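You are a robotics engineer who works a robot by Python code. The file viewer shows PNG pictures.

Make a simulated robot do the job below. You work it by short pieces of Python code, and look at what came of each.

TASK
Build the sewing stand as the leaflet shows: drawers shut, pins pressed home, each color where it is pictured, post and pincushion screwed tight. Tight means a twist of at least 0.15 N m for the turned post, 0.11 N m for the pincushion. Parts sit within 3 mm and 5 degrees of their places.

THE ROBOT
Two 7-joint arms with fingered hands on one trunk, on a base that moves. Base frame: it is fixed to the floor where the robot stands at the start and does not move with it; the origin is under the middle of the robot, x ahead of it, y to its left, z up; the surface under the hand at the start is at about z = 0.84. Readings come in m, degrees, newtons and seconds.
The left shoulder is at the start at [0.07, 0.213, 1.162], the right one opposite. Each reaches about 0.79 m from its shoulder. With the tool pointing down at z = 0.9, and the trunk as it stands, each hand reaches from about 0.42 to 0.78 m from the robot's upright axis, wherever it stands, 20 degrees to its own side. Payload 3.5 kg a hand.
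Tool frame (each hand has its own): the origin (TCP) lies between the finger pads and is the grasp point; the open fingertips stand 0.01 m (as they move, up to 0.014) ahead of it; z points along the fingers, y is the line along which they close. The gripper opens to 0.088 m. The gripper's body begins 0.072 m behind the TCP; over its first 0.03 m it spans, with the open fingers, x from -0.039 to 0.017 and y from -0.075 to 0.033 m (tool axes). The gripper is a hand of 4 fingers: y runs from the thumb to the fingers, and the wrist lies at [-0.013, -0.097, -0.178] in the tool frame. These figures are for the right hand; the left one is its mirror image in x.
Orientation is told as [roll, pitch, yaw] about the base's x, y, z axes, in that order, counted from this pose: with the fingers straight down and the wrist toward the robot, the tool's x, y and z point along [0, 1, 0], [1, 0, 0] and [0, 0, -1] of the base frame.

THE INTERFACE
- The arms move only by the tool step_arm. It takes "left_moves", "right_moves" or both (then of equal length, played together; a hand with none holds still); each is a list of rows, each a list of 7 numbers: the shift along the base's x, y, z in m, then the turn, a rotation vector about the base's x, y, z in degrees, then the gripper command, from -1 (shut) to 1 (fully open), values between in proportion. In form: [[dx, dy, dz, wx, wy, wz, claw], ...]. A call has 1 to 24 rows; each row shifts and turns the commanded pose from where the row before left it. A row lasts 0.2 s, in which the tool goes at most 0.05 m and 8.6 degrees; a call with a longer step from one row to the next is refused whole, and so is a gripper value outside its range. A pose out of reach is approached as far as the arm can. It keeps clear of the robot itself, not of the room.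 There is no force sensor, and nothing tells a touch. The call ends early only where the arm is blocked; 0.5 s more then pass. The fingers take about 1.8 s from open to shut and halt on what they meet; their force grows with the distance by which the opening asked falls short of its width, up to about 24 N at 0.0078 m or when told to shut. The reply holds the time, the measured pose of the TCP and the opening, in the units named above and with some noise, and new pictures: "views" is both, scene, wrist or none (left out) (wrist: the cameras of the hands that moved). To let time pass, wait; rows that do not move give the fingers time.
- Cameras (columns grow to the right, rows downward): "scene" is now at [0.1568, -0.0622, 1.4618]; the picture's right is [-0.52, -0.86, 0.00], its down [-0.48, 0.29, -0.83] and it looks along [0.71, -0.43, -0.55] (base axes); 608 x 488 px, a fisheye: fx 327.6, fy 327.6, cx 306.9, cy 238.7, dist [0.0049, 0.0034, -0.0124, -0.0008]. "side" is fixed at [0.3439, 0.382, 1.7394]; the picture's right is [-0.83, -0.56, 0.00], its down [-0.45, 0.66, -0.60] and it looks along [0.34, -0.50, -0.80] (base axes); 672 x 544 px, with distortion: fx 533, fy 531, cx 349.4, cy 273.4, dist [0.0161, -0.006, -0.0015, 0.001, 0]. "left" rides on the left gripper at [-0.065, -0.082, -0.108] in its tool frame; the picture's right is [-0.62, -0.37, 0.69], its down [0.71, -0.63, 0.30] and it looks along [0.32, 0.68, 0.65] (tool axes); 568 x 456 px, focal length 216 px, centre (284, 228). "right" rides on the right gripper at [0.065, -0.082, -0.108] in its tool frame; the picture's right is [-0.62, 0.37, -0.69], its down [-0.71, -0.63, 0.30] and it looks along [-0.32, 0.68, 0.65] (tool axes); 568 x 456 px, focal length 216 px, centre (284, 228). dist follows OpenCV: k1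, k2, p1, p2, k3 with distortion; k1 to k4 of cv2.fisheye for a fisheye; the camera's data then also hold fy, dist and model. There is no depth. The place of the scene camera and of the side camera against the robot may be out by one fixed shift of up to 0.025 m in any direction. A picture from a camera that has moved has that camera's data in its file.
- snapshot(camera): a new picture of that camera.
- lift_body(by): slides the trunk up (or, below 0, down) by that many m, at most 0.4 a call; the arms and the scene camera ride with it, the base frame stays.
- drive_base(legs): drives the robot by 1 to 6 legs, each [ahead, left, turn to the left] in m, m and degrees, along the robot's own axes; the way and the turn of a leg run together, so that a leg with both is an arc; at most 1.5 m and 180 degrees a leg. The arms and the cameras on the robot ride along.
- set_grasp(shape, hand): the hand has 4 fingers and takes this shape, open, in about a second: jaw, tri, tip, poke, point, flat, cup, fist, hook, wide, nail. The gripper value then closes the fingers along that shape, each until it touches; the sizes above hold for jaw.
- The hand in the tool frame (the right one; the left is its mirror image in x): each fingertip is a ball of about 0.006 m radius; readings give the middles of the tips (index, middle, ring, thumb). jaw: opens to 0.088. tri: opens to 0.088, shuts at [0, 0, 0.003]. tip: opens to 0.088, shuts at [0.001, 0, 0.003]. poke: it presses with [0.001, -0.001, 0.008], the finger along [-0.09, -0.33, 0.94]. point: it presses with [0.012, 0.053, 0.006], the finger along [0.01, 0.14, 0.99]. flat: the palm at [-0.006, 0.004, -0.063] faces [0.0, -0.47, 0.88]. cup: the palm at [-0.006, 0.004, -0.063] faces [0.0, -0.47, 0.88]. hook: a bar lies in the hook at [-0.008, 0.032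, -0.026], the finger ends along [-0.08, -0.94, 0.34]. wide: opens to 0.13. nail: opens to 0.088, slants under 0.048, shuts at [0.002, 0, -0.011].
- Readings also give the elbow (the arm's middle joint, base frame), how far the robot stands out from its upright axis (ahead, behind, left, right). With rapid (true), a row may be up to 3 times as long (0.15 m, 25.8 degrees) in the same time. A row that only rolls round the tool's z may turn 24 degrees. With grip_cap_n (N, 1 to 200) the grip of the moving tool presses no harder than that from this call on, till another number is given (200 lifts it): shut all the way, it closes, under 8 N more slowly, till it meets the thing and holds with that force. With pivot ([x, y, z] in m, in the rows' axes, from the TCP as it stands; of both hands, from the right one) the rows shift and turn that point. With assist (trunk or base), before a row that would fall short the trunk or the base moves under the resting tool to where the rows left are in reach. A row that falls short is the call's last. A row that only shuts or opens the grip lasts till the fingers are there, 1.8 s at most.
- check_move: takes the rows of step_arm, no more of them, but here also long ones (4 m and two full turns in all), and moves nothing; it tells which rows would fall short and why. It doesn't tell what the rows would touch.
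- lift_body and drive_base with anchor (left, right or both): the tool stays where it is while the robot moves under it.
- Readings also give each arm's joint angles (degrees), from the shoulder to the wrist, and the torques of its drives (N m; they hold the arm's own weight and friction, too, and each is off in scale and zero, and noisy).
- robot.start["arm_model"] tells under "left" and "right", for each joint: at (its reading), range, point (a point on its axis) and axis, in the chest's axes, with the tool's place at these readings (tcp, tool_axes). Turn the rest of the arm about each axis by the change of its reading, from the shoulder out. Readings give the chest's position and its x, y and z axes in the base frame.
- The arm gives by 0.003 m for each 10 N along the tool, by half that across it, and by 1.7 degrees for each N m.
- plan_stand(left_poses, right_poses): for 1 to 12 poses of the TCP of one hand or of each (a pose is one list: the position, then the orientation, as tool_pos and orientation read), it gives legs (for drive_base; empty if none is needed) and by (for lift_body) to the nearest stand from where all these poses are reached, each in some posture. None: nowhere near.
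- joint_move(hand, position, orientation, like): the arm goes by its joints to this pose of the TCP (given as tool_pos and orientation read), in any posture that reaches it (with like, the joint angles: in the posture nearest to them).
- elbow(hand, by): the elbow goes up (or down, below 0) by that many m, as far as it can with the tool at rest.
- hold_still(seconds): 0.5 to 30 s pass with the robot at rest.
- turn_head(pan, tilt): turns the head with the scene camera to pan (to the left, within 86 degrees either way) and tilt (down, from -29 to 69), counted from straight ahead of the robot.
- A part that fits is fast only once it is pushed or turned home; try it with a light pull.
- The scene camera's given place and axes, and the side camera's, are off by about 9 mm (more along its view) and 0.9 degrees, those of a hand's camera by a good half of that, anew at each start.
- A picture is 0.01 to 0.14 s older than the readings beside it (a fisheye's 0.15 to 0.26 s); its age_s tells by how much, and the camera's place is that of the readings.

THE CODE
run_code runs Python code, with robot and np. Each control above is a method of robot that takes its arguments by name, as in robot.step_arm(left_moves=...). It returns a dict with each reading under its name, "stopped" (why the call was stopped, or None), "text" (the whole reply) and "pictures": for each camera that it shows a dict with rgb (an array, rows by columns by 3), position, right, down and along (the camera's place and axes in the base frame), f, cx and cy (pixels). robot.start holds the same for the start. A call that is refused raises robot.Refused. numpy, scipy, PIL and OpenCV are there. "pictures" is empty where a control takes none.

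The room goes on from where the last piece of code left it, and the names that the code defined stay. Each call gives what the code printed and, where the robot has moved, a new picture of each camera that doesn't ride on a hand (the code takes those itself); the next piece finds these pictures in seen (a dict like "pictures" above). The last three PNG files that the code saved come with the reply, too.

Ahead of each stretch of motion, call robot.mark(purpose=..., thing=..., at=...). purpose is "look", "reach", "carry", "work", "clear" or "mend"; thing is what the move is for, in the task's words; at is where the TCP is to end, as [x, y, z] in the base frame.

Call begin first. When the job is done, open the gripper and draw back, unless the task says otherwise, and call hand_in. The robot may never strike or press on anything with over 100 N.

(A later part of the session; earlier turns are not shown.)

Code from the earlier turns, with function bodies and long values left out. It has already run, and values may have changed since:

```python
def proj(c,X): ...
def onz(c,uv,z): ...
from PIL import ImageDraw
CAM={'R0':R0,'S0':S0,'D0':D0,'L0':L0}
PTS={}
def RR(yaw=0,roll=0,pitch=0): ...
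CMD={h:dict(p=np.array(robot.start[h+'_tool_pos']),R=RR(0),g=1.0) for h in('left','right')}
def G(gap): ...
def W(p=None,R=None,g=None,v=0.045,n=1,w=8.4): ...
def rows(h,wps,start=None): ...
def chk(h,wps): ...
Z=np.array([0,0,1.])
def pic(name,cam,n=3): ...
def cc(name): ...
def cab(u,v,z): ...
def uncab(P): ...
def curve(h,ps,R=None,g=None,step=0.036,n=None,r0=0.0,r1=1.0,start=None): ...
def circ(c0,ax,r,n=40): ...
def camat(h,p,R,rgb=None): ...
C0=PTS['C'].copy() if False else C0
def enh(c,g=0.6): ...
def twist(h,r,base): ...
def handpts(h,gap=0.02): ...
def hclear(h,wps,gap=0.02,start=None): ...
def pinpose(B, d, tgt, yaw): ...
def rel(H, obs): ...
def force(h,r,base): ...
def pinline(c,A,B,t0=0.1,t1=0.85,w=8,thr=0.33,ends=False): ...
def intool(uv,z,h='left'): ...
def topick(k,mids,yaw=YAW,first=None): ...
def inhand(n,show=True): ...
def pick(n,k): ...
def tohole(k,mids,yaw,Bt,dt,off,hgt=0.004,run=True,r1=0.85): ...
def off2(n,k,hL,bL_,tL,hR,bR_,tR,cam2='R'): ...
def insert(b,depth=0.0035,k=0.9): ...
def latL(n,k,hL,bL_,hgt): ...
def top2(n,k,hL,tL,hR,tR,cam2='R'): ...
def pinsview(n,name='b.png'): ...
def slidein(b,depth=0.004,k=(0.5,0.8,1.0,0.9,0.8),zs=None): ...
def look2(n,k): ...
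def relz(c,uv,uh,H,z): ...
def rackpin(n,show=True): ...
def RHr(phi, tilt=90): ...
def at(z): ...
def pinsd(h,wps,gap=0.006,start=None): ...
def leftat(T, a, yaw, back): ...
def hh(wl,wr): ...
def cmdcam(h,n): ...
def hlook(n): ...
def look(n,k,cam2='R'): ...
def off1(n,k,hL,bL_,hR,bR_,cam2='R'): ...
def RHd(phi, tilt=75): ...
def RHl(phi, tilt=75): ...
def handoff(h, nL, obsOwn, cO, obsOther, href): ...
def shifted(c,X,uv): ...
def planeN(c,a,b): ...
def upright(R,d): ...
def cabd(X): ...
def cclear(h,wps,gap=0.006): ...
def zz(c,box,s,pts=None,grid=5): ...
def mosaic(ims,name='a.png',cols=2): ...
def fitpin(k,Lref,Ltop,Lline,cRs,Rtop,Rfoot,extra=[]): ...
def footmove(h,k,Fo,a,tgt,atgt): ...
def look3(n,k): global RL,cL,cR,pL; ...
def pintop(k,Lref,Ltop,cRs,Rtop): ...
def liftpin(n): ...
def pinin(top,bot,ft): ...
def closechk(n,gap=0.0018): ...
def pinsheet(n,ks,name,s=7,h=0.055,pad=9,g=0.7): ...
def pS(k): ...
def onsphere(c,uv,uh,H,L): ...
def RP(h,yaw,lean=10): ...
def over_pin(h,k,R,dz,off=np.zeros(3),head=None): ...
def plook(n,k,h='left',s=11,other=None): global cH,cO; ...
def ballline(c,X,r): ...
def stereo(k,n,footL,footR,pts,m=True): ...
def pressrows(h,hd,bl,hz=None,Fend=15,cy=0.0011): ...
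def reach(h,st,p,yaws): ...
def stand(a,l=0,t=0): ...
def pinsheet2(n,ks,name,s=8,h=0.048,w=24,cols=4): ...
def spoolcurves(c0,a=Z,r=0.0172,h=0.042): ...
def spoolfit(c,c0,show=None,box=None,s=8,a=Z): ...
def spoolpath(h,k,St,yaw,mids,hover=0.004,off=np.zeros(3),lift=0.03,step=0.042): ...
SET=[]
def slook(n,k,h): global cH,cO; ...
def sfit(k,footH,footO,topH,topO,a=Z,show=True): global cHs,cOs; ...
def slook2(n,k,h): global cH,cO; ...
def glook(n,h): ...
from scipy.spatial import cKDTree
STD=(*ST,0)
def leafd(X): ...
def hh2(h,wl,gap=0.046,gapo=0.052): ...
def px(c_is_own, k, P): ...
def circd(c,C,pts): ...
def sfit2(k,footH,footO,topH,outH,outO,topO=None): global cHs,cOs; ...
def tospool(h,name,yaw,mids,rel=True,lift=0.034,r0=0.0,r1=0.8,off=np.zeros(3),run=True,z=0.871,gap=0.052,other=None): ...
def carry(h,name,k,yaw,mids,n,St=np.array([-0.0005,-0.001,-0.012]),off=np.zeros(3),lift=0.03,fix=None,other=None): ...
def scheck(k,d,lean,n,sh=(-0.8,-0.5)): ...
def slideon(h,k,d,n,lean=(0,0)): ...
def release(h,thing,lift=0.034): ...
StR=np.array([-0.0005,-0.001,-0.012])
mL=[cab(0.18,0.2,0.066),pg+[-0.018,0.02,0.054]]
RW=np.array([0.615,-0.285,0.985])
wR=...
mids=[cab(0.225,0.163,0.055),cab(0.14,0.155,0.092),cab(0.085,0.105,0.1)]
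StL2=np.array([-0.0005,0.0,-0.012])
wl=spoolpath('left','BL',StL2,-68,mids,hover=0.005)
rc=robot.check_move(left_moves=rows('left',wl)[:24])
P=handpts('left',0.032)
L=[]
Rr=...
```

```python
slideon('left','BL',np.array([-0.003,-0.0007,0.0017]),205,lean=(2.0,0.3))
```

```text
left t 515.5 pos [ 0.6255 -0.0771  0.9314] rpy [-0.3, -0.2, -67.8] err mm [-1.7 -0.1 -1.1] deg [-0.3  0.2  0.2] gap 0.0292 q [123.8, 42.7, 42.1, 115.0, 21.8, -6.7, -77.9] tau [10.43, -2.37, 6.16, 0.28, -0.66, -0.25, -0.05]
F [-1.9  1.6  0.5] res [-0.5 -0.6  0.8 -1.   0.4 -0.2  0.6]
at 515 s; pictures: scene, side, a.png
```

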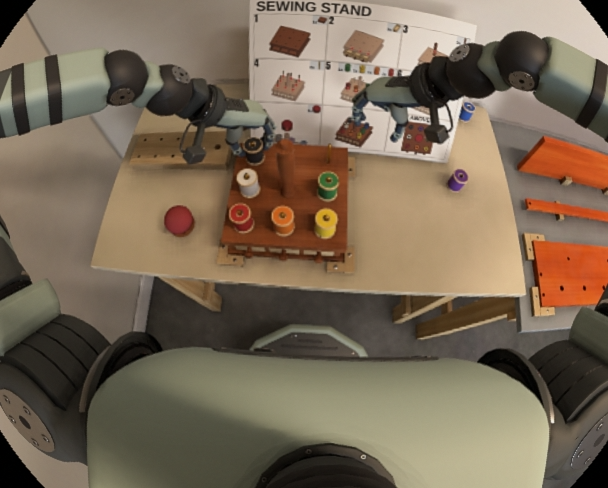

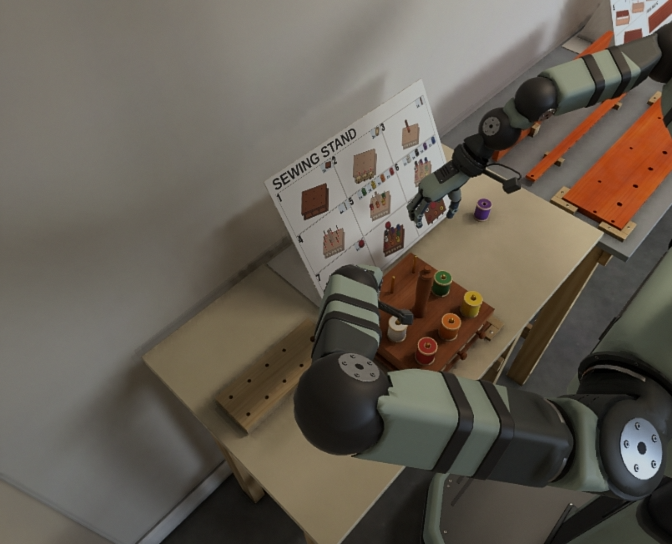

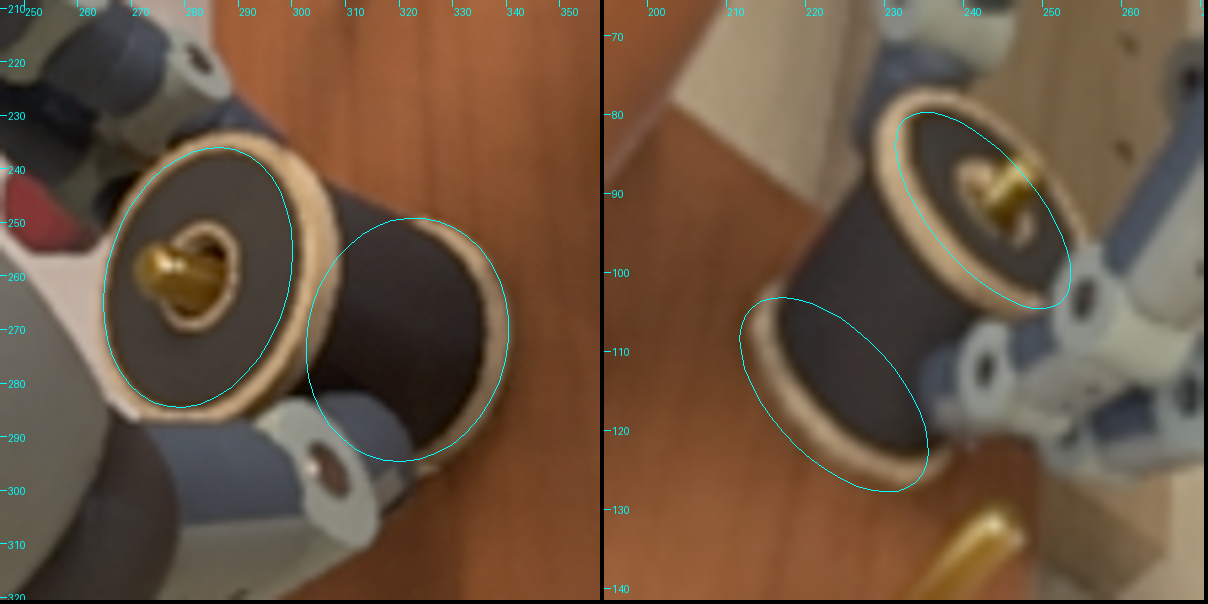

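```python
SET.append('BL')
LW=np.array([0.625,0.015,0.98]); print(reach('left',STD,LW,[-80,-70]))
c=camat('left',LW,RR(-75)); print(np.round(c['position'],3),[np.round(proj(c,[PTS[k],PTS[k]+0.05*Z,PTS[k]+0.095*Z])).tolist() for k in('BM','BR')],'BL',np.round(proj(c,[PTS['BL'],PTS['BL']+0.042*Z])).tolist(),'post',np.round(proj(c,[C0,C0+0.125*Z])).tolist())
T=cKDTree(handpts('left',.052)[::2]@RR(-75).T+LW)
print('to right hand at BM',[round(T.query(handpts('right',.046)[::2]@RR(76).T+PTS['BM']+z*Z)[0].min()*1000) for z in(0.03,0.085,0.1)])
for y in(65,70,76,82,90):
    print(y,end=' '); hclear('right',[W(PTS['BM']+z*Z,RR(y)) for z in(0.1,0.085,0.06,0.03)],0.046)
pg=PTS['purple']*[1,1,0]+0.871*Z; mR=[pg+[0.004,0.035,0.066]]; offR=np.array([0.0005,-0.0003,0.002])
print(reach('right',STD,pg,[45,60,76]))
wR=tospool('right','purple',60,mR,rel=False,run=False,off=offR); chk('right',wR)
```

```text
-80:110 -70:114
[0.548 0.074 1.081] [[[311.0, 162.0], [284.0, 140.0], [253.0, 114.0]], [[304.0, 129.0], [279.0, 106.0], [252.0, 79.0]]] BL [[320.0, 204.0], [296.0, 189.0]] post [[358.0, 128.0], [279.0, 24.0]]
to right hand at BM [50, 47, 46]
65 post [31 30 30 20] leaflet min 76
70 post [32 31 31 22] leaflet min 79
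76 post [33 32 32 23] leaflet min 82
82 post [33 32 32 23] leaflet min 84
90 post [33 32 32 22] leaflet min 81
45:104 60:97 76:89
post [130 152 179 209 236 257 273 273 273 273] leaflet min 35
pins [ 65  87 114 142 168 189 206 206 206 206]
every row is in reach
right fingertips at the last pose, as now bent (base frame): [[0.588, -0.443, 0.869], [0.601, -0.45, 0.868], [0.594, -0.49, 0.919], [0.564, -0.502, 0.869]]
at 515 s; pictures: scene, side
```

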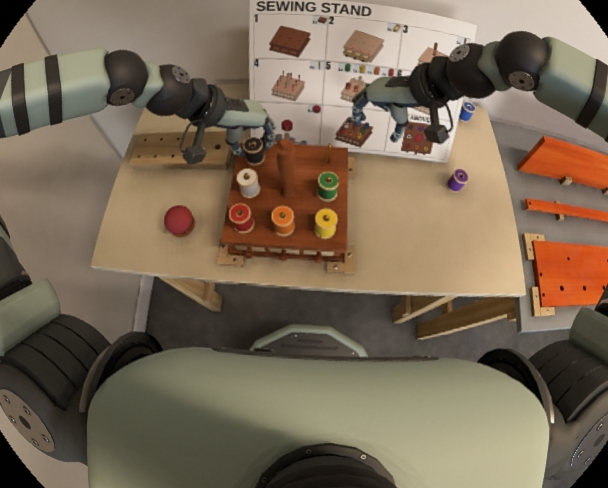

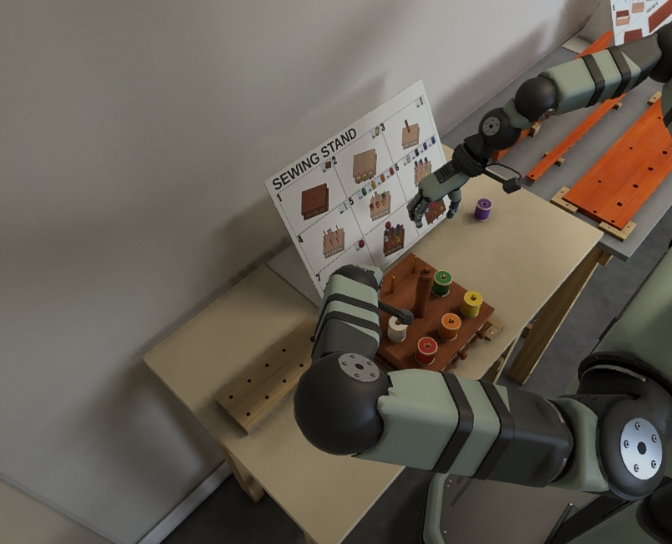

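```python
release('left','black spool')
wL=curve('left',[CMD['left']['p']+[0,0.025,0.012],LW],RR(-75),g=G(0.052),step=0.036)
tospool('right','purple',56,mR,rel=False,off=offR,other=dict(left=wL)); glook(206,'right')
```

```text
post [131 153 181 210 237 258 274 274 274 274] leaflet min 34
pins [ 65  87 115 142 169 190 206 206 206 206]
left t 520.6 pos [0.6262 0.0155 0.9812] rpy [-0.1, -0.3, -75.0] err mm [1.2 0.5 1.2] deg [-0.3  0.  -0. ] gap 0.0507 q [137.8, 56.6, 35.4, 112.6, 30.2, -25.9, -94.7] tau [9.39, -4.79, 7.1, -0.73, -0.84, -0.14, -0.05]
right t 520.6 pos [ 0.5794 -0.4745  0.8702] rpy [0.1, -0.1, 55.7] err mm [ 0.4 -0.1 -2.8] deg [ 0.1  0.  -0.3] gap 0.0516 q [111.4, 63.1, 47.4, 99.2, 31.1, -22.2, -111.3] tau [10.67, -4.14, 5.73, -0.17, -0.85, -0.17, 0.11]
[[0.0078, 0.0327, 0.0027], [-0.0069, 0.0322, 0.0045], [-0.021, -0.0062, -0.0459], [-0.001, -0.032, 0.0032]]
at 521 s; pictures: scene, side, a.png
```

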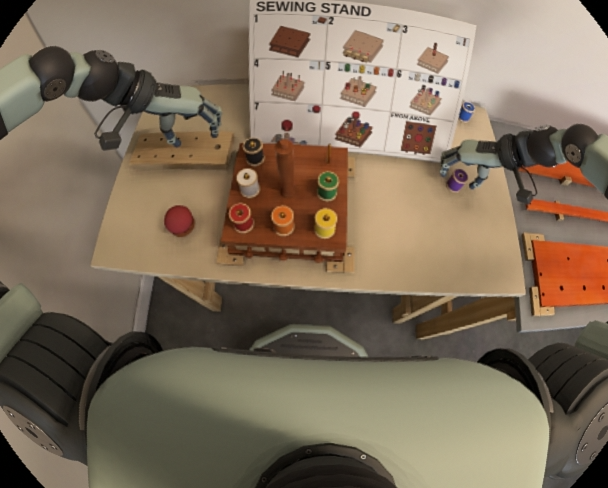

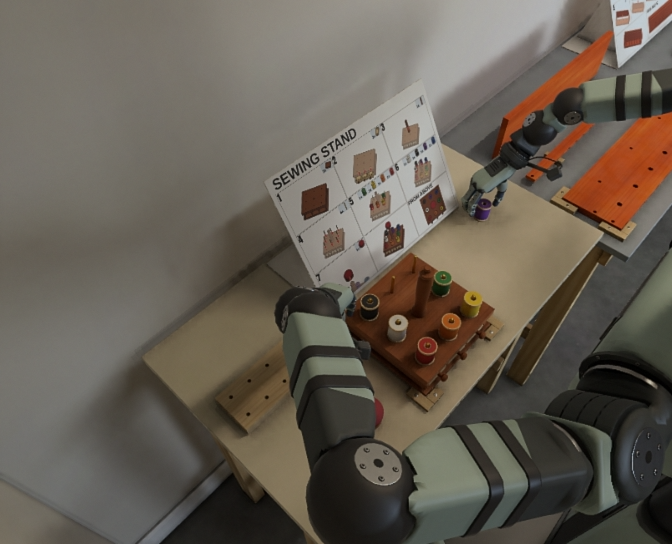

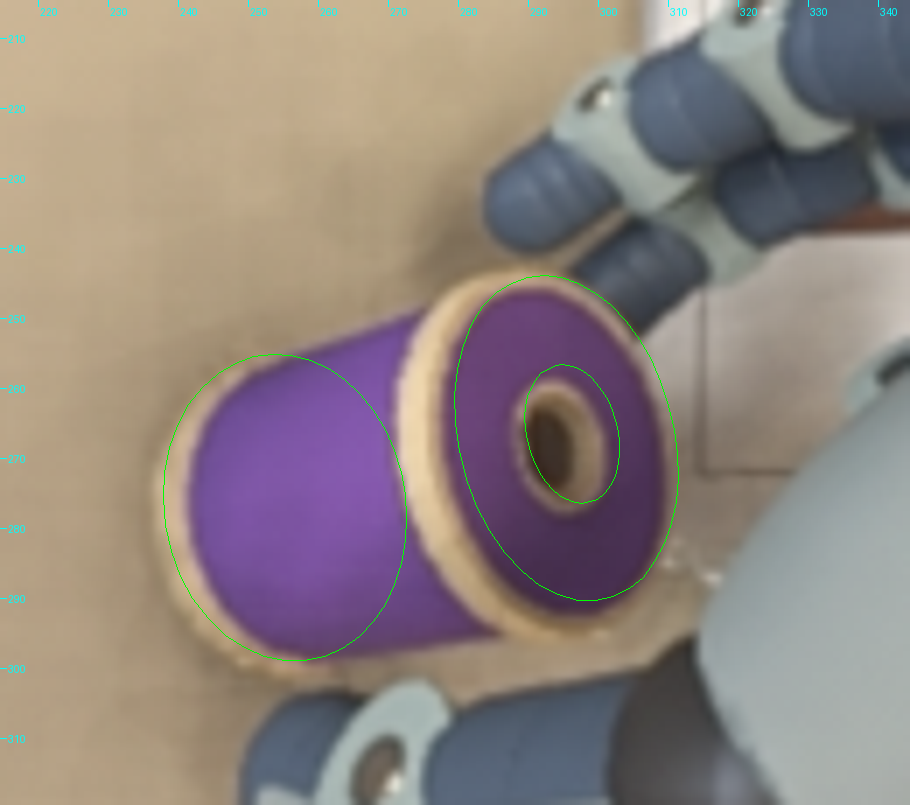

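```python
pic('L206','left',5)
mids=[cab(0.073,-0.295,0.055),cab(0.068,-0.185,0.096),cab(0.068,-0.07,0.104)]
offP=np.array([0,0,0.0022])
wl=spoolpath('right','BM',StR,66,mids,hover=0.005,off=offP); rc=robot.check_move(right_moves=rows('right',wl)[:24]); print(rc['text'][:200],len(wl)); hh2('right',wl,0.032)
if 'every row is in reach' in rc['text']:
    carry('right','purple','BM',66,mids,207,St=StR,off=offP,fix=[-0.001,-0.0013,0])
```

```text
spool clear [ 99  34  56  77  93 107 118  92  65  34  25  24  32  36  33  33]
post [281 281 269 253 233 204 170 135 102  74  56  46  38  30  29  29] leaflet min 44
every row is in reach
right fingertips at the last pose, as now bent (base frame): [[0.621, -0.109, 0.982], [0.635, -0.115, 0.981], [0.632, -0.155, 1.032], [0.604, -0.171, 0.982]] 16
hands [392 388 373 356 336 307 271 233 196 160 127  98  73  49  49  49]
[[0.008, 0.0204, 0.0026], [-0.0067, 0.0197, 0.0031], [0.0003, -0.0205, 0.0018]]
spool clear [ 99  34  56  76  92 107 118  92  65  35  25  24  32  36  33  33]
post [282 282 270 254 233 205 170 135 102  74  56  46  38  30  29  29] leaflet min 45
right t 526.6 pos [ 0.6166 -0.1419  0.9841] rpy [0.0, 0.0, 66.0] err mm [ 0.9 -0.4 -1.3] deg [-0. -0. -0.] gap 0.0284 q [115.1, 17.9, 67.1, 99.4, 33.6, -12.8, -72.4] tau [12.8, 0.87, 5.6, -2.17, -1.01, 0.03, 0.03]
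[[218.3, 288.3], [249.2, 279.8], [291.7, 269.6]]
[[313.5, 162.0], [288.2, 141.2], [256.8, 114.9]]
[[0.008, 0.0204, 0.0026], [-0.0067, 0.0197, 0.0031], [-0.0212, -0.0052, -0.0531], [0.0003, -0.0205, 0.0018]]
at 527 s; pictures: scene, side, a.png
```

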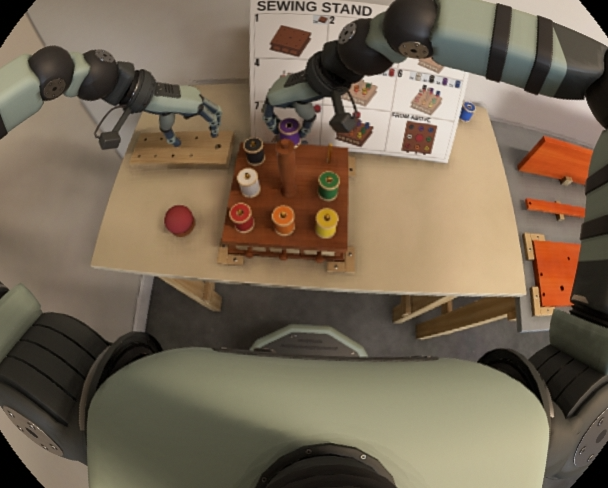

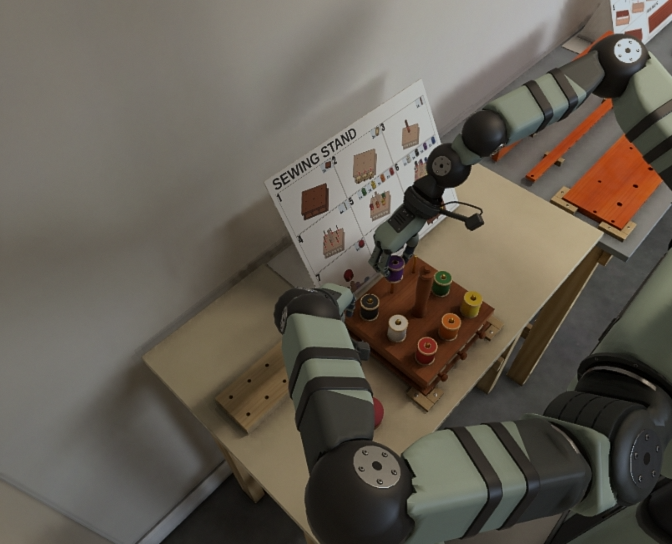

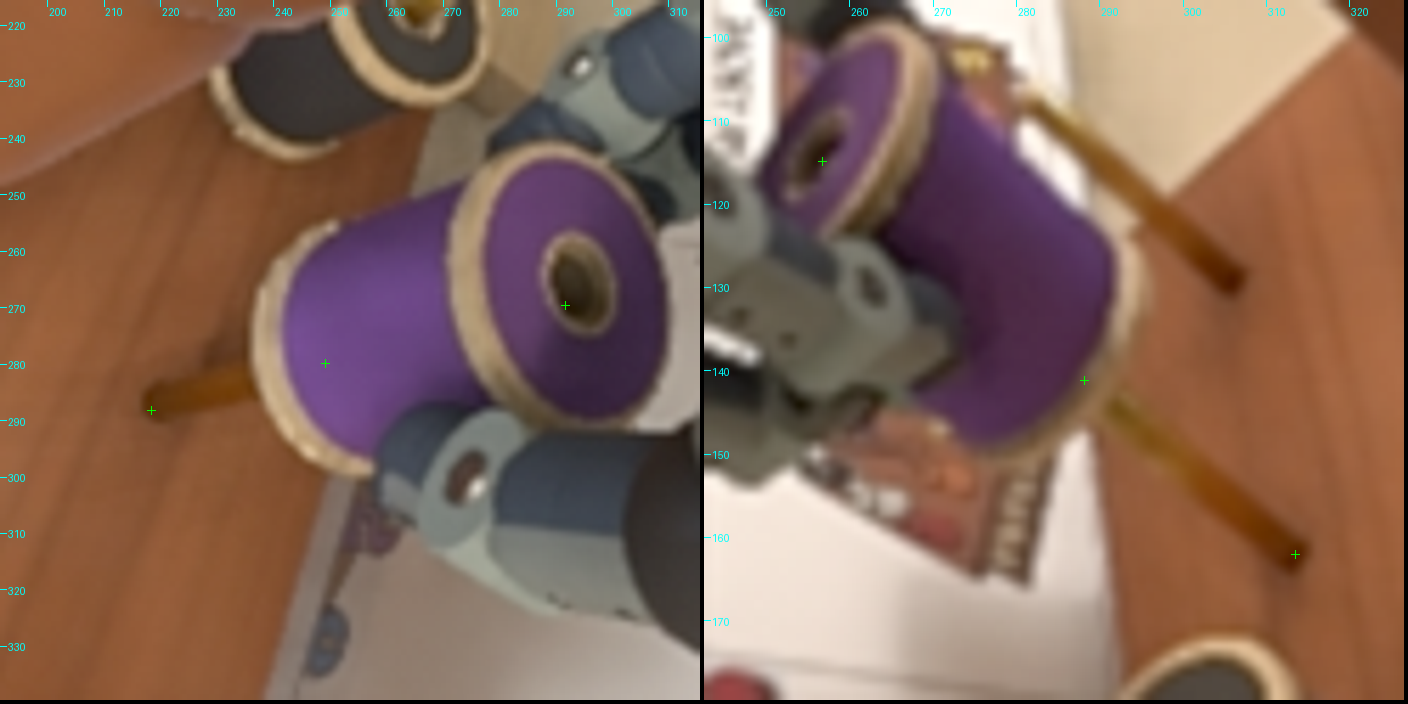

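```python
d=sfit2('BM',(157,402),(1295,555),(579,283),[(320,225),(268,270),(250,340),(268,410),(310,458),(355,477)],[(1135,235),(1147,285),(1130,350),(1085,420),(1030,460),(990,465)],topO=(816,156))
```

```text
bottom - pin top [-0.8  0.1  5.6] top lean mm [0.3 1. ] res [ 0.1  0.   0.3 -0.2  0.  -0.2 -0.2  0.5  0.8 -0.2 -0.2  0.   0.1  0.5  0.1  0.3 -0.1 -0.1]
at 527 s; pictures: a.png
```

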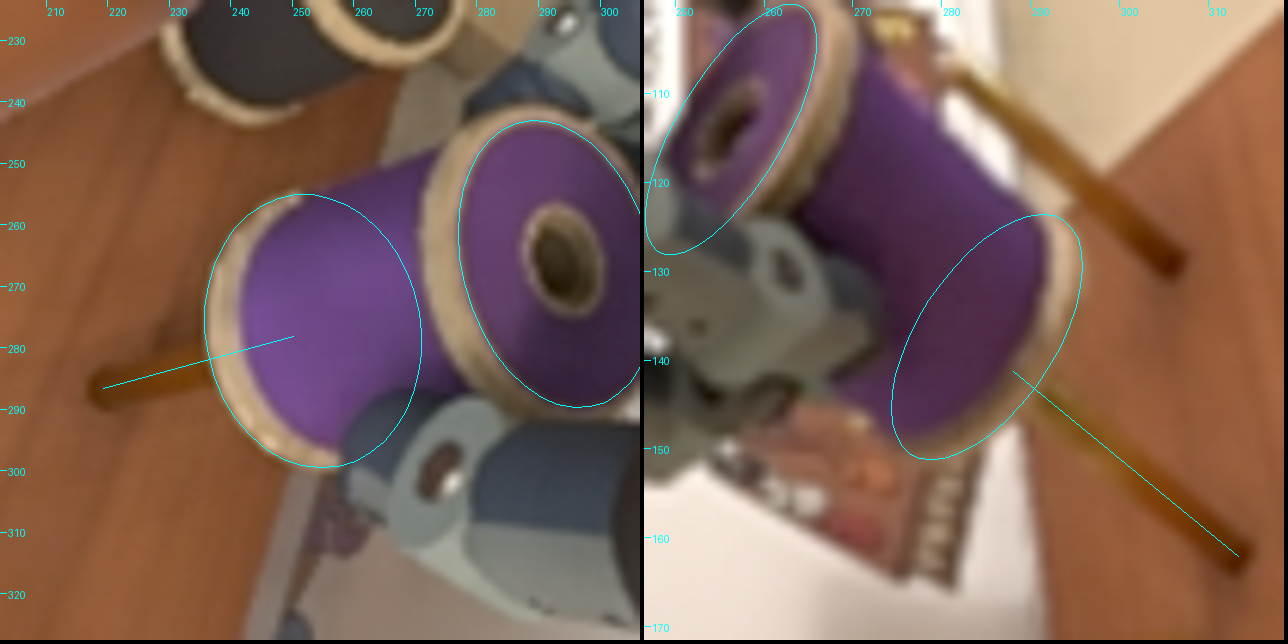

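```python
slideon('right','BM',d,208,lean=(0.3,0.8))
pg=PTS['blue']*[1,1,0]+0.871*Z; P=handpts('right',0.052)
for y in(-45,-35,-25,-15,0,10,20): print(y,[round(leafd(P@RR(y).T+pg+dz*Z).min()*1000) for dz in(0,0.03,0.06,0.09)],reach('right',STD,pg,[y]))
for y in(-10,0,15,30,45,60):
    print(y,end=' '); hclear('right',[W(PTS['BR']+z*Z,RR(y)) for z in(0.1,0.085,0.06,0.03)],0.046)
    X=handpts('right',0.046)@RR(y).T+PTS['BR']+0.03*Z
    print('    spools',{q:round(np.hypot(np.maximum(np.linalg.norm(X[:,:2]-PTS[q][:2],axis=1)-.0165,0),np.maximum(X[:,2]-.943,0)).min()*1000) for q in('MR','BM')})
```

```text
right t 528.3 pos [ 0.6151 -0.1414  0.9315] rpy [-0.1, -0.1, 66.0] err mm [-1.2  1.2  0.7] deg [ 0.1 -0.1 -0. ] gap 0.0284 q [108.7, 17.1, 64.2, 99.2, 30.2, -7.1, -75.9] tau [11.83, -0.33, 4.93, -0.83, -0.88, -0.23, -0.01]
F [-0.9  1.2 -2.9] res [-0.8  0.7  0.  -1.3  0.1 -0.1  1.7]
-45 [0, 0, 0, 0] -45:44
-35 [0, 0, 0, 0] -35:50
-25 [0, 0, 0, 4] -25:53
-15 [0, 0, 4, 19] -15:53
0 [1, 8, 23, 37] 0:49
10 [15, 24, 36, 39] 10:44
20 [32, 32, 32, 32] 20:34
-10 post [33 32 10  0] leaflet min 77
    spools {'MR': 0, 'BM': 36}
0 post [42 35 10  0] leaflet min 74
    spools {'MR': 0, 'BM': 35}
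15 post [54 41 24 14] leaflet min 71
    spools {'MR': 0, 'BM': 31}
30 post [60 58 44 38] leaflet min 69
    spools {'MR': 11, 'BM': 22}
45 post [59 59 59 49] leaflet min 71
    spools {'MR': 23, 'BM': 10}
60 post [53 52 52 45] leaflet min 75
    spools {'MR': 32, 'BM': 0}
at 528 s; pictures: scene, side, a.png
```

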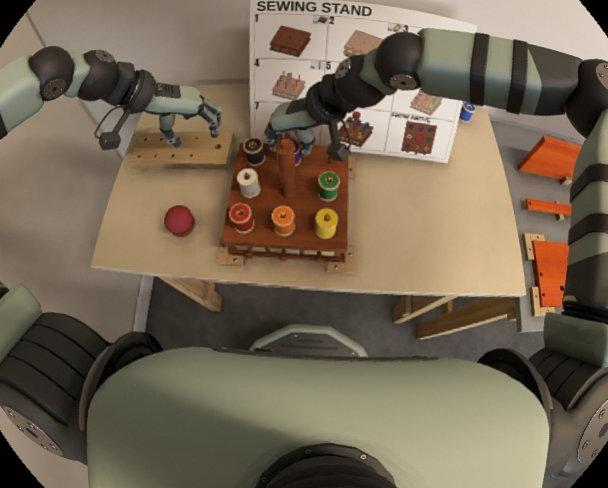

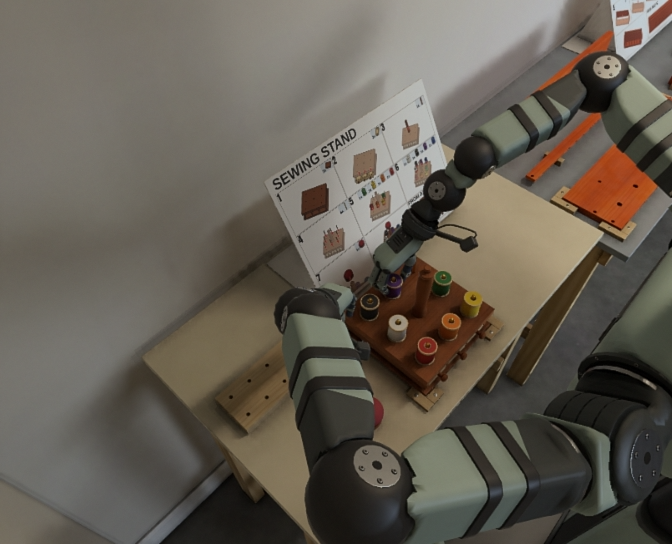

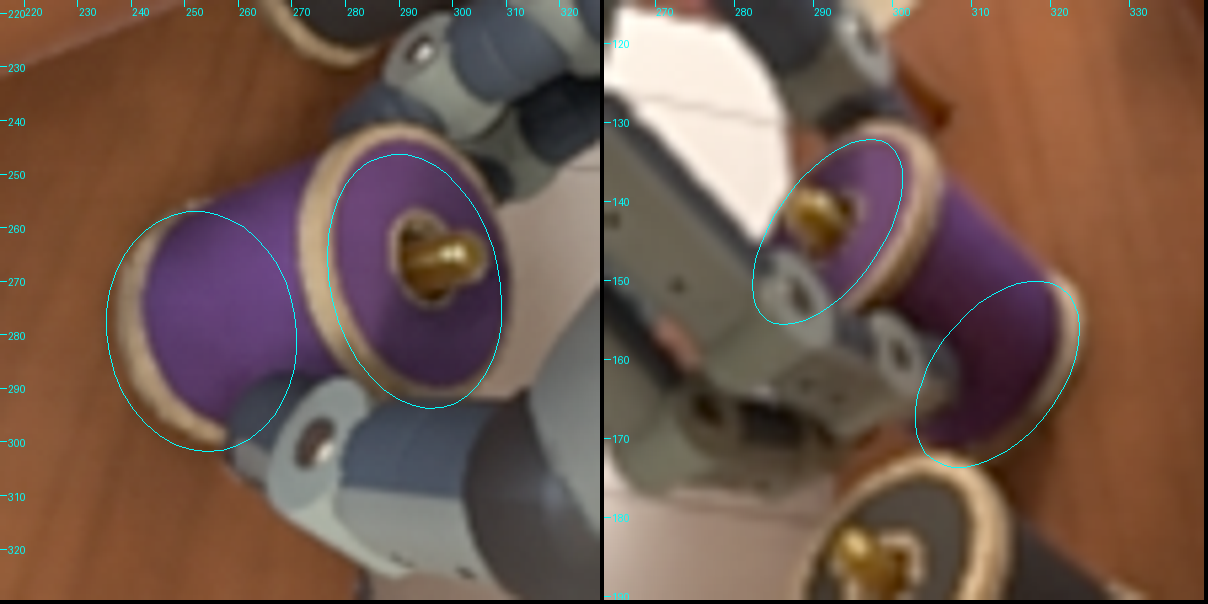

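```python
SET.append('BM')
def lprof(h,wl,gap):
    P=handpts(h,gap); Rr=CMD[h]['R']; p=CMD[h]['p']; L=[]
    for w in wl:
        Rr=Rr if w['R'] is None else w['R']; p=p if w['p'] is None else w['p']; L.append(round(leafd(P@Rr.T+p).min()*1000))
    print('leaflet',L); return min(L)
mR=[cab(0.068,-0.06,0.088),cab(0.085,-0.25,0.09),cab(0.155,-0.385,0.082),pg+[-0.03,-0.002,0.056]]
offR=np.array([0.0,-0.0005,0.002])
wR=tospool('right','blue',18,mR,run=False,off=offR,r0=0.15,r1=0.75,gap=0.056); lprof('right',wR,0.056); rc=robot.check_move(right_moves=rows('right',wR)[:24]); print(rc['text'][:300],len(rows('right',wR)))
ims=[]
for nm in('S192','S193','S198'):
    c=cc(nm); X=PTS['blue']; w=12; m=proj(c,X-0.02*Z)[0].astype(int); box=(m[0]-w,m[1]-w,m[0]+w,m[1]+w); s=300/(2*w); im=zz(enh(c,.75),box,s,None,grid=10); D=ImageDraw.Draw(im)
    for C in [circ(X,Z,0.0148),circ(X,Z,0.005),circ(X-0.041*Z,Z,0.0165)]: D.line([((u-box[0]+.5)*s,(v-box[1]+.5)*s) for u,v in proj(c,C)],fill=(0,255,255))
    ims.append(im.resize((300,300)))
for nm in('R200','R206','R203'):
    if nm not in CAM: continue
    c=cc(nm); X=PTS['blue']; w=26; m=proj(c,X-0.02*Z)[0].astype(int); print(nm,m)
    if not(w<m[0]<568-w and w<m[1]<456-w): continue
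    box=(m[0]-w,m[1]-w,m[0]+w,m[1]+w); s=300/(2*w); im=zz(enh(c,.75),box,s,None,grid=10); D=ImageDraw.Draw(im)
    for C in [circ(X,Z,0.0148),circ(X,Z,0.005),circ(X-0.041*Z,Z,0.0165)]: D.line([((u-box[0]+.5)*s,(v-box[1]+.5)*s) for u,v in proj(c,C)],fill=(0,255,255))
    ims.append(im.resize((300,300)))
mosaic(ims,'a.png')
```

```text
post [ 21  28  30  37  44  55  74 101 135 173 214 261 303 328 341 350 363 373 380 385 385 385 385] leaflet min 34
pins [  0   0   0  10  19  21  22  39  73 111 151 196 242 282 297 298 302 306 307 308 306 306 306]
leaflet [65, 72, 82, 88, 92, 90, 87, 83, 79, 74, 69, 57, 40, 39, 33, 33, 39, 40, 37, 33, 33, 31, 30]
every row is in reach
right fingertips at the last pose, as now bent (base frame): [[0.79, -0.555, 0.869], [0.793, -0.57, 0.869], [0.775, -0.591, 0.925], [0.753, -0.576, 0.87]] 23
R200 [342 210]
R206 [405 376]
at 528 s; pictures: scene, side, a.png
```

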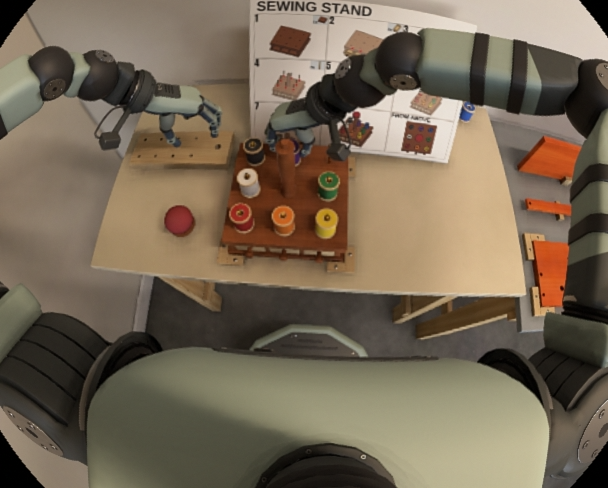

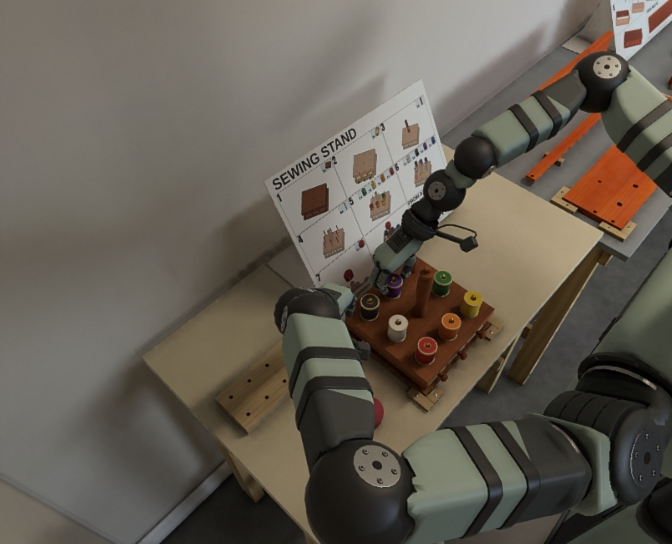

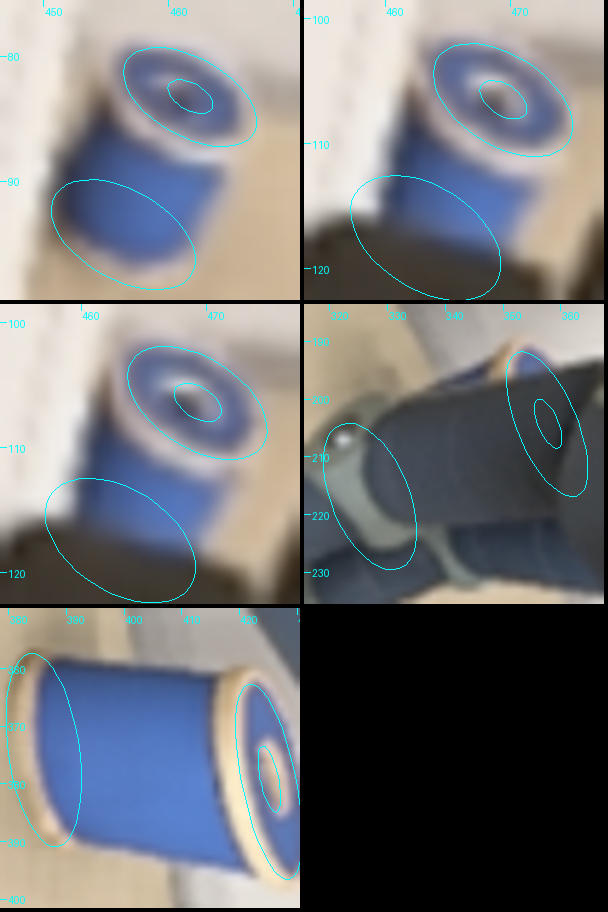

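```python
cD=cc('D199'); e1=uncab(onz(cD,(458.5,206),0.8393)); e2=uncab(onz(cD,(422,80),1.105)); print(np.round(e1,3),np.round(e2,3))
if min(e1[1],e2[1])>-0.332:
    tospool('right','blue',18,mR,off=offR,r0=0.15,r1=0.75); glook(209,'right')
```

```text
[ 0.133 -0.327 -0.061] [ 0.276 -0.323  0.205]
post [ 21  28  30  37  44  55  74 101 135 173 214 261 303 328 341 350 363 373 380 385 385 385 385] leaflet min 34
pins [  0   0   0  10  19  21  22  39  73 111 151 196 242 282 297 298 302 306 307 308 306 306 306]
right t 535.5 pos [ 0.7752 -0.569   0.8733] rpy [0.0, 0.2, 17.9] err mm [1.9 0.3 0.3] deg [-0.1  0.2 -0.1] gap 0.0518 q [92.3, 31.6, 51.1, 36.1, 23.2, -33.2, -81.4] tau [16.02, 0.01, 3.29, -2.97, -0.86, -0.01, 0.14]
[[0.0071, 0.0313, 0.0044], [-0.0066, 0.0319, 0.0026], [-0.0209, -0.0059, -0.047], [-0.0017, -0.0324, 0.001]]
at 536 s; pictures: scene, side, a.png
```

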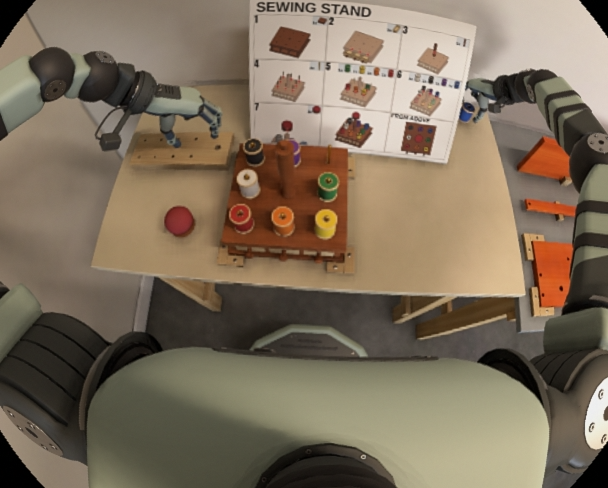

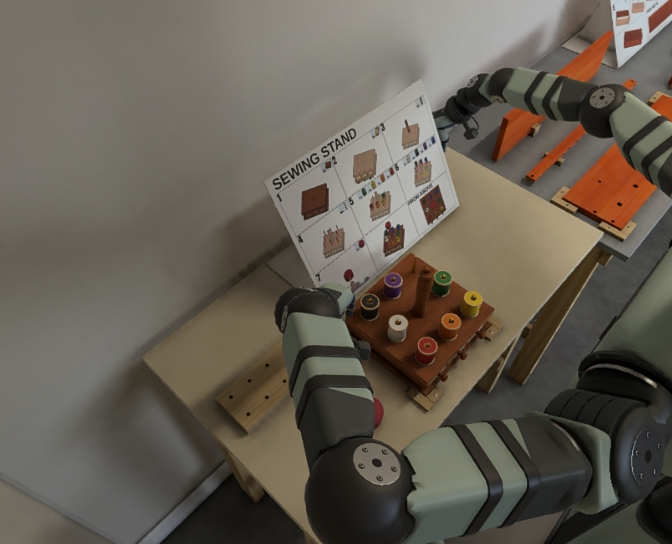

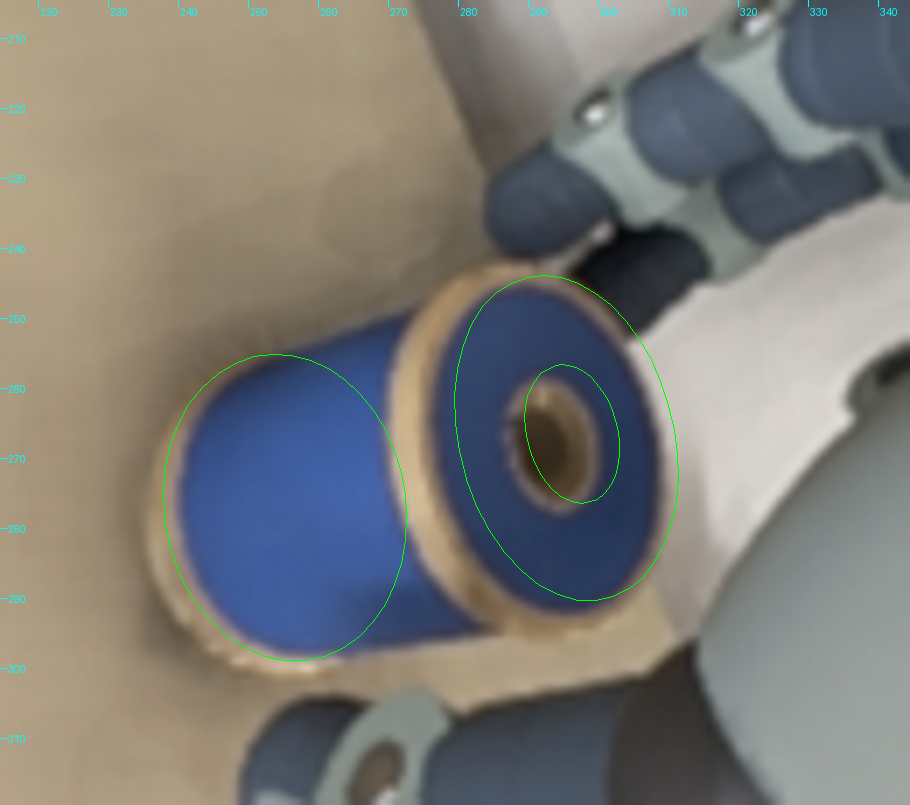

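```python
mids=[cab(0.24,-0.403,0.04),cab(0.14,-0.38,0.08),cab(0.078,-0.24,0.099)]
offP=np.array([0.0005,0,0.001])
wl=spoolpath('right','BR',StR,38,mids,hover=0.005,off=offP); rc=robot.check_move(right_moves=rows('right',wl)[:24]); print(rc['text'][:200],len(wl)); L=lprof('right',wl,0.032)
if 'every row is in reach' in rc['text'] and L>=24:
    carry('right','blue','BR',38,mids,210,St=StR,off=offP,fix=[-0.0017,0.0003,-0.0015])
```

```text
spool clear [ 99  34  52  68  82  95 107 115 122 127 130 119  92  75  55  42  37  34  33]
post [385 385 380 375 369 358 344 328 298 261 218 181 148 119  96  77  60  60  60] leaflet min 39
every row is in reach
right fingertips at the last pose, as now bent (base frame): [[0.628, -0.183, 0.979], [0.638, -0.194, 0.98], [0.616, -0.228, 1.03], [0.583, -0.229, 0.981]] 19
leaflet [32, 38, 40, 41, 41, 37, 46, 56, 58, 73, 85, 90, 94, 96, 97, 97, 95, 90, 89]
[[0.0069, 0.0205, 0.0039], [-0.0067, 0.0189, 0.0036], [0.0003, -0.0213, 0.0024]]
spool clear [ 99  32  51  68  82  95 107 115 122 127 130 118  92  75  55  42  37  34  33]
post [384 384 380 375 369 358 344 328 298 261 218 181 148 119  96  77  60  60  60] leaflet min 40
right t 542.0 pos [ 0.6076 -0.208   0.9816] rpy [0.1, 0.0, 37.9] err mm [-0.1 -0.2 -2.5] deg [ 0.1  0.1 -0.1] gap 0.0262 q [119.5, 27.0, 65.4, 114.5, 41.7, 5.6, -47.1] tau [11.8, -0.21, 5.54, -2.17, -0.81, 0.18, 0.07]
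[[218.9, 287.6], [251.0, 280.2], [294.6, 269.7]]
[[306.5, 129.4], [282.8, 107.1], [255.0, 80.3]]
[[0.0069, 0.0205, 0.0039], [-0.0067, 0.0189, 0.0036], [-0.021, -0.0053, -0.0486], [-0.0006, -0.022, 0.0034]]
at 542 s; pictures: scene, side, a.png
```

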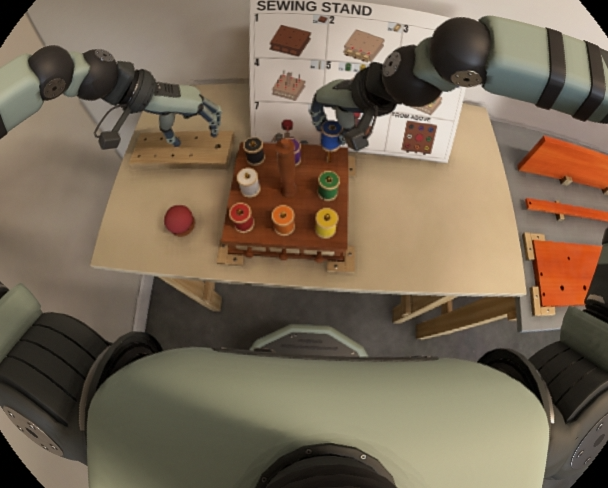

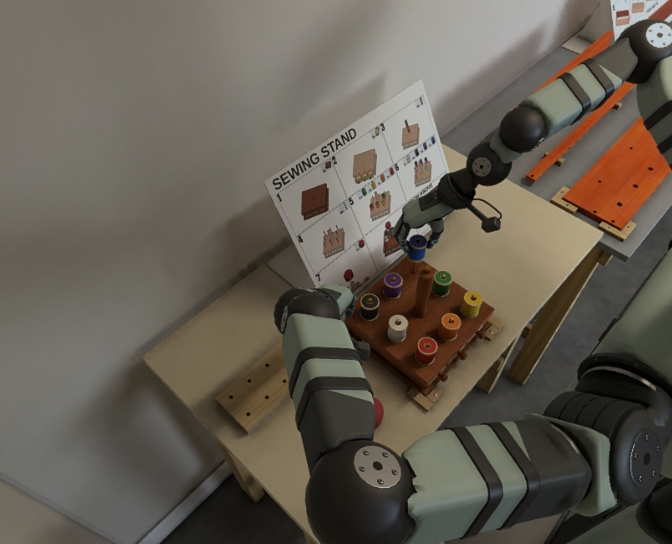

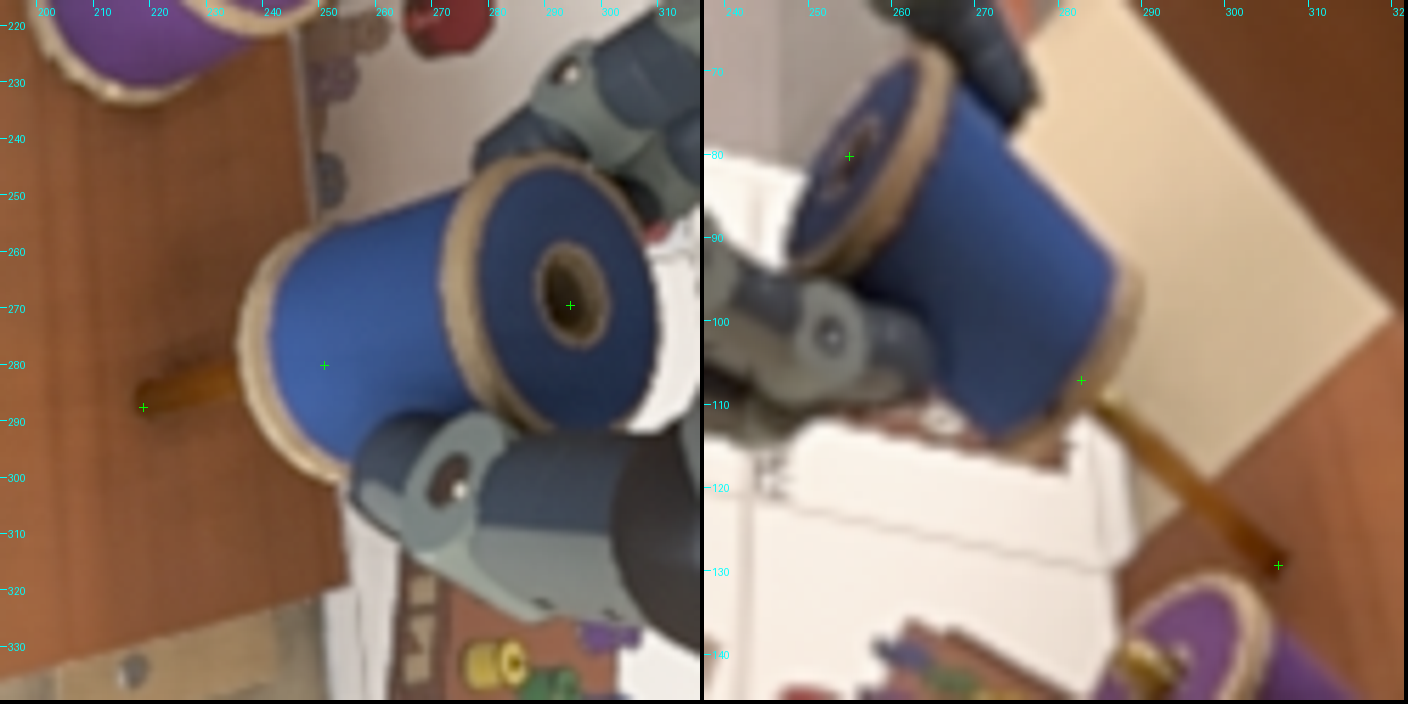

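```python
d=sfit2('BR',(150,397),(1274,560),(572,295),[(305,230),(255,275),(236,345),(252,415),(295,465),(335,484)],[(1135,262),(1145,305),(1125,365),(1085,420),(1040,455),(1010,460)],topO=(853,160))
```

```text
bottom - pin top [-0.6  0.3  2.3] top lean mm [ 1.2 -0.1] res [-0.8  0.1  0.4 -0.1  0.1  0.  -0.1  0.7 -0.1  0.6  0.9  0.7  0.5  0.2  0.4 -0.  -0.2  0.8]
at 542 s; pictures: a.png
```

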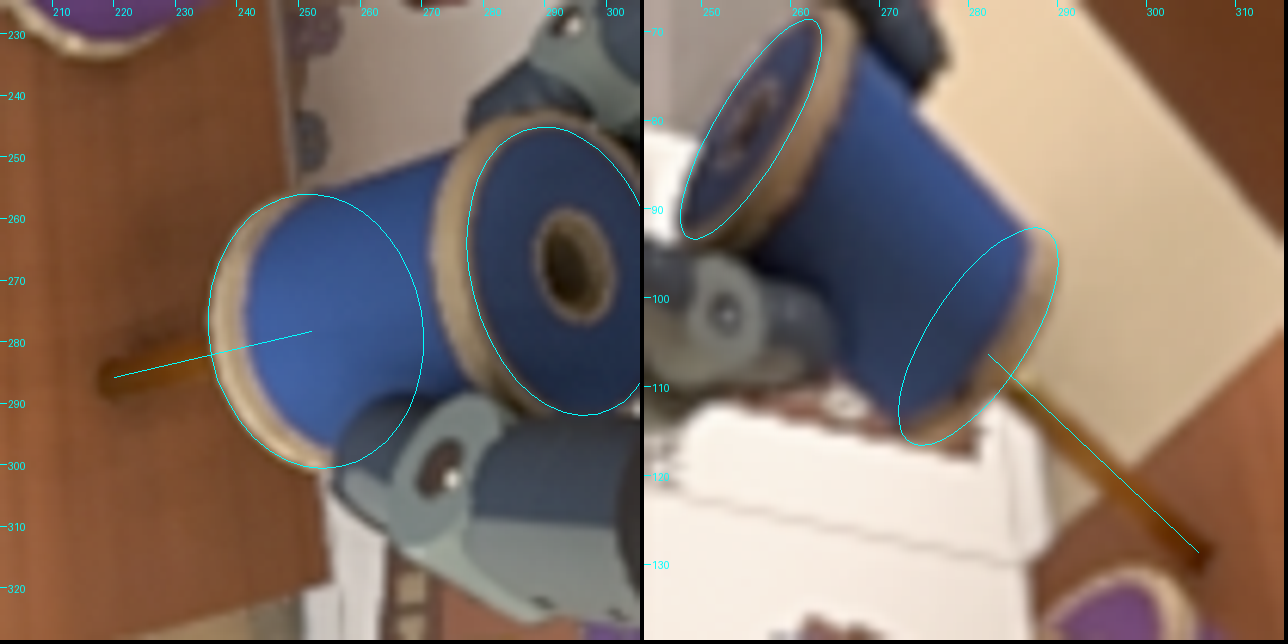

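```python
slideon('right','BR',d+[-0.0003,0,0],211,lean=(1.2,-0.1)); SET.append('BR')
ims=[]
for nm,w in(('R192',26),('R193',26),('S198',22),('D203' if 'D203' in CAM else 'D192',26)):
    c=cc(nm); m=proj(c,PTS['cush']*[1,1,0]+0.865*Z)[0].astype(int); ims.append(zz(enh(c,.75),(m[0]-w,m[1]-w,m[0]+w,m[1]+w),500/(2*w),None,grid=10).resize((500,500)))
mosaic(ims,'b.png')
best=[]
for nm,c in CAM.items():
    try:
        c2=cc(nm); X=PTS['cush']*[1,1,0]+0.865*Z; dvec=X-c2['position']; u=proj(c2,X)[0]; H,Wd=c2['rgb'].shape[:2]
        if dvec@c2['along']>0 and 30<u[0]<Wd-30 and 30<u[1]<H-30: best.append((round(c2['f']/np.linalg.norm(dvec)),nm,round(np.degrees(np.arcsin(-dvec[2]/np.linalg.norm(dvec)))),np.round(u).astype(int).tolist()))
    except Exception as e: pass
print(sorted(best,reverse=True)[:60])
```

```text
right t 543.7 pos [ 0.607  -0.2079  0.9322] rpy [0.0, 0.1, 37.9] err mm [-0.5 -0.  -0.7] deg [-0.1  0.1 -0.1] gap 0.0275 q [113.5, 25.7, 61.5, 113.7, 37.1, 11.9, -50.3] tau [12.19, -1.09, 5.54, -1.28, -0.87, 0.16, 0.1]
F [-0.6  0.4  0.2] res [-0.9  1.4  0.3 -1.6 -0.3 -1.  -0.3]
[(1118, 'R202', 61, [40, 159]), (937, 'L3', 26, [231, 205]), (932, 'L4', 26, [230, 206]), (919, 'L106', 87, [494, 334]), (919, 'L105', 87, [494, 334]), (909, 'R201', 68, [38, 200]), (900, 'L187', 67, [402, 395]), (900, 'L186', 67, [403, 395]), (899, 'L190', 67, [403, 395]), (899, 'L189', 67, [403, 395]), (898, 'L192', 67, [403, 395]), (897, 'L185', 67, [403, 396]), (896, 'L182', 67, [403, 397]), (868, 'L202', 63, [493, 180]), (868, 'L201', 63, [493, 180]), (849, 'L5', 35, [262, 221]), (820, 'L165', 42, [283, 410]), (820, 'L164', 42, [283, 410]), (815, 'L153', 42, [263, 382]), (808, 'L152', 43, [267, 379]), (801, 'L163', 42, [284, 411]), (801, 'L162', 42, [284, 411]), (797, 'L151', 43, [271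, 383]), (790, 'L161', 43, [291, 412]), (759, 'L160', 42, [287, 415]), (759, 'L159', 42, [287, 415]), (749, 'L2', 46, [302, 236]), (734, 'R55a', 53, [41, 110]), (727, 'L154', 48, [293, 368]), (696, 'R208', 33, [203, 73]), (685, 'L146', 34, [227, 406]), (675, 'L145', 35, [229, 405]), (673, 'L144', 35, [231, 404]), (671, 'L143', 36, [234, 405]), (643, 'R186', 38, [112, 41]), (636, 'R94', 23, [315, 139]), (636, 'R8', 20, [367, 211]), (635, 'R93', 23, [315, 138]), (633, 'L1', 64, [398, 222]), (630, 'R207', 41, [185, 106]), (629, 'R10', 19, [369, 204]), (626, 'R9', 19, [371, 206]), (624, 'R185', 39, [110, 50]), (623, 'R96', 25, [309, 143]), (623, 'R95', 25, [309, 143]), (609, 'R190', 28, [243, 82]), (605, 'R21', 35, [219, 100]), (604, 'R173', 29, [165, 81]), (604, 'R172', 29, [165, 81]), (604, 'R169', 30, [161, 85]), (604, 'R168', 30, [161, 85]), (602, 'R171', 30, [163, 83]), (602, 'R170', 30, [163, 83]), (598, 'R7', 19, [381, 233]), (592, 'R92', 30, [291, 157]), (588, 'R167', 31, [162, 88]), (588, 'R166', 31, [162, 88]), (581, 'R6', 18, [384, 239]), (578, 'R177', 29, [166, 63]), (578, 'R176', 29, [166, 63])]
at 544 s; pictures: scene, side, a.png, b.png
```

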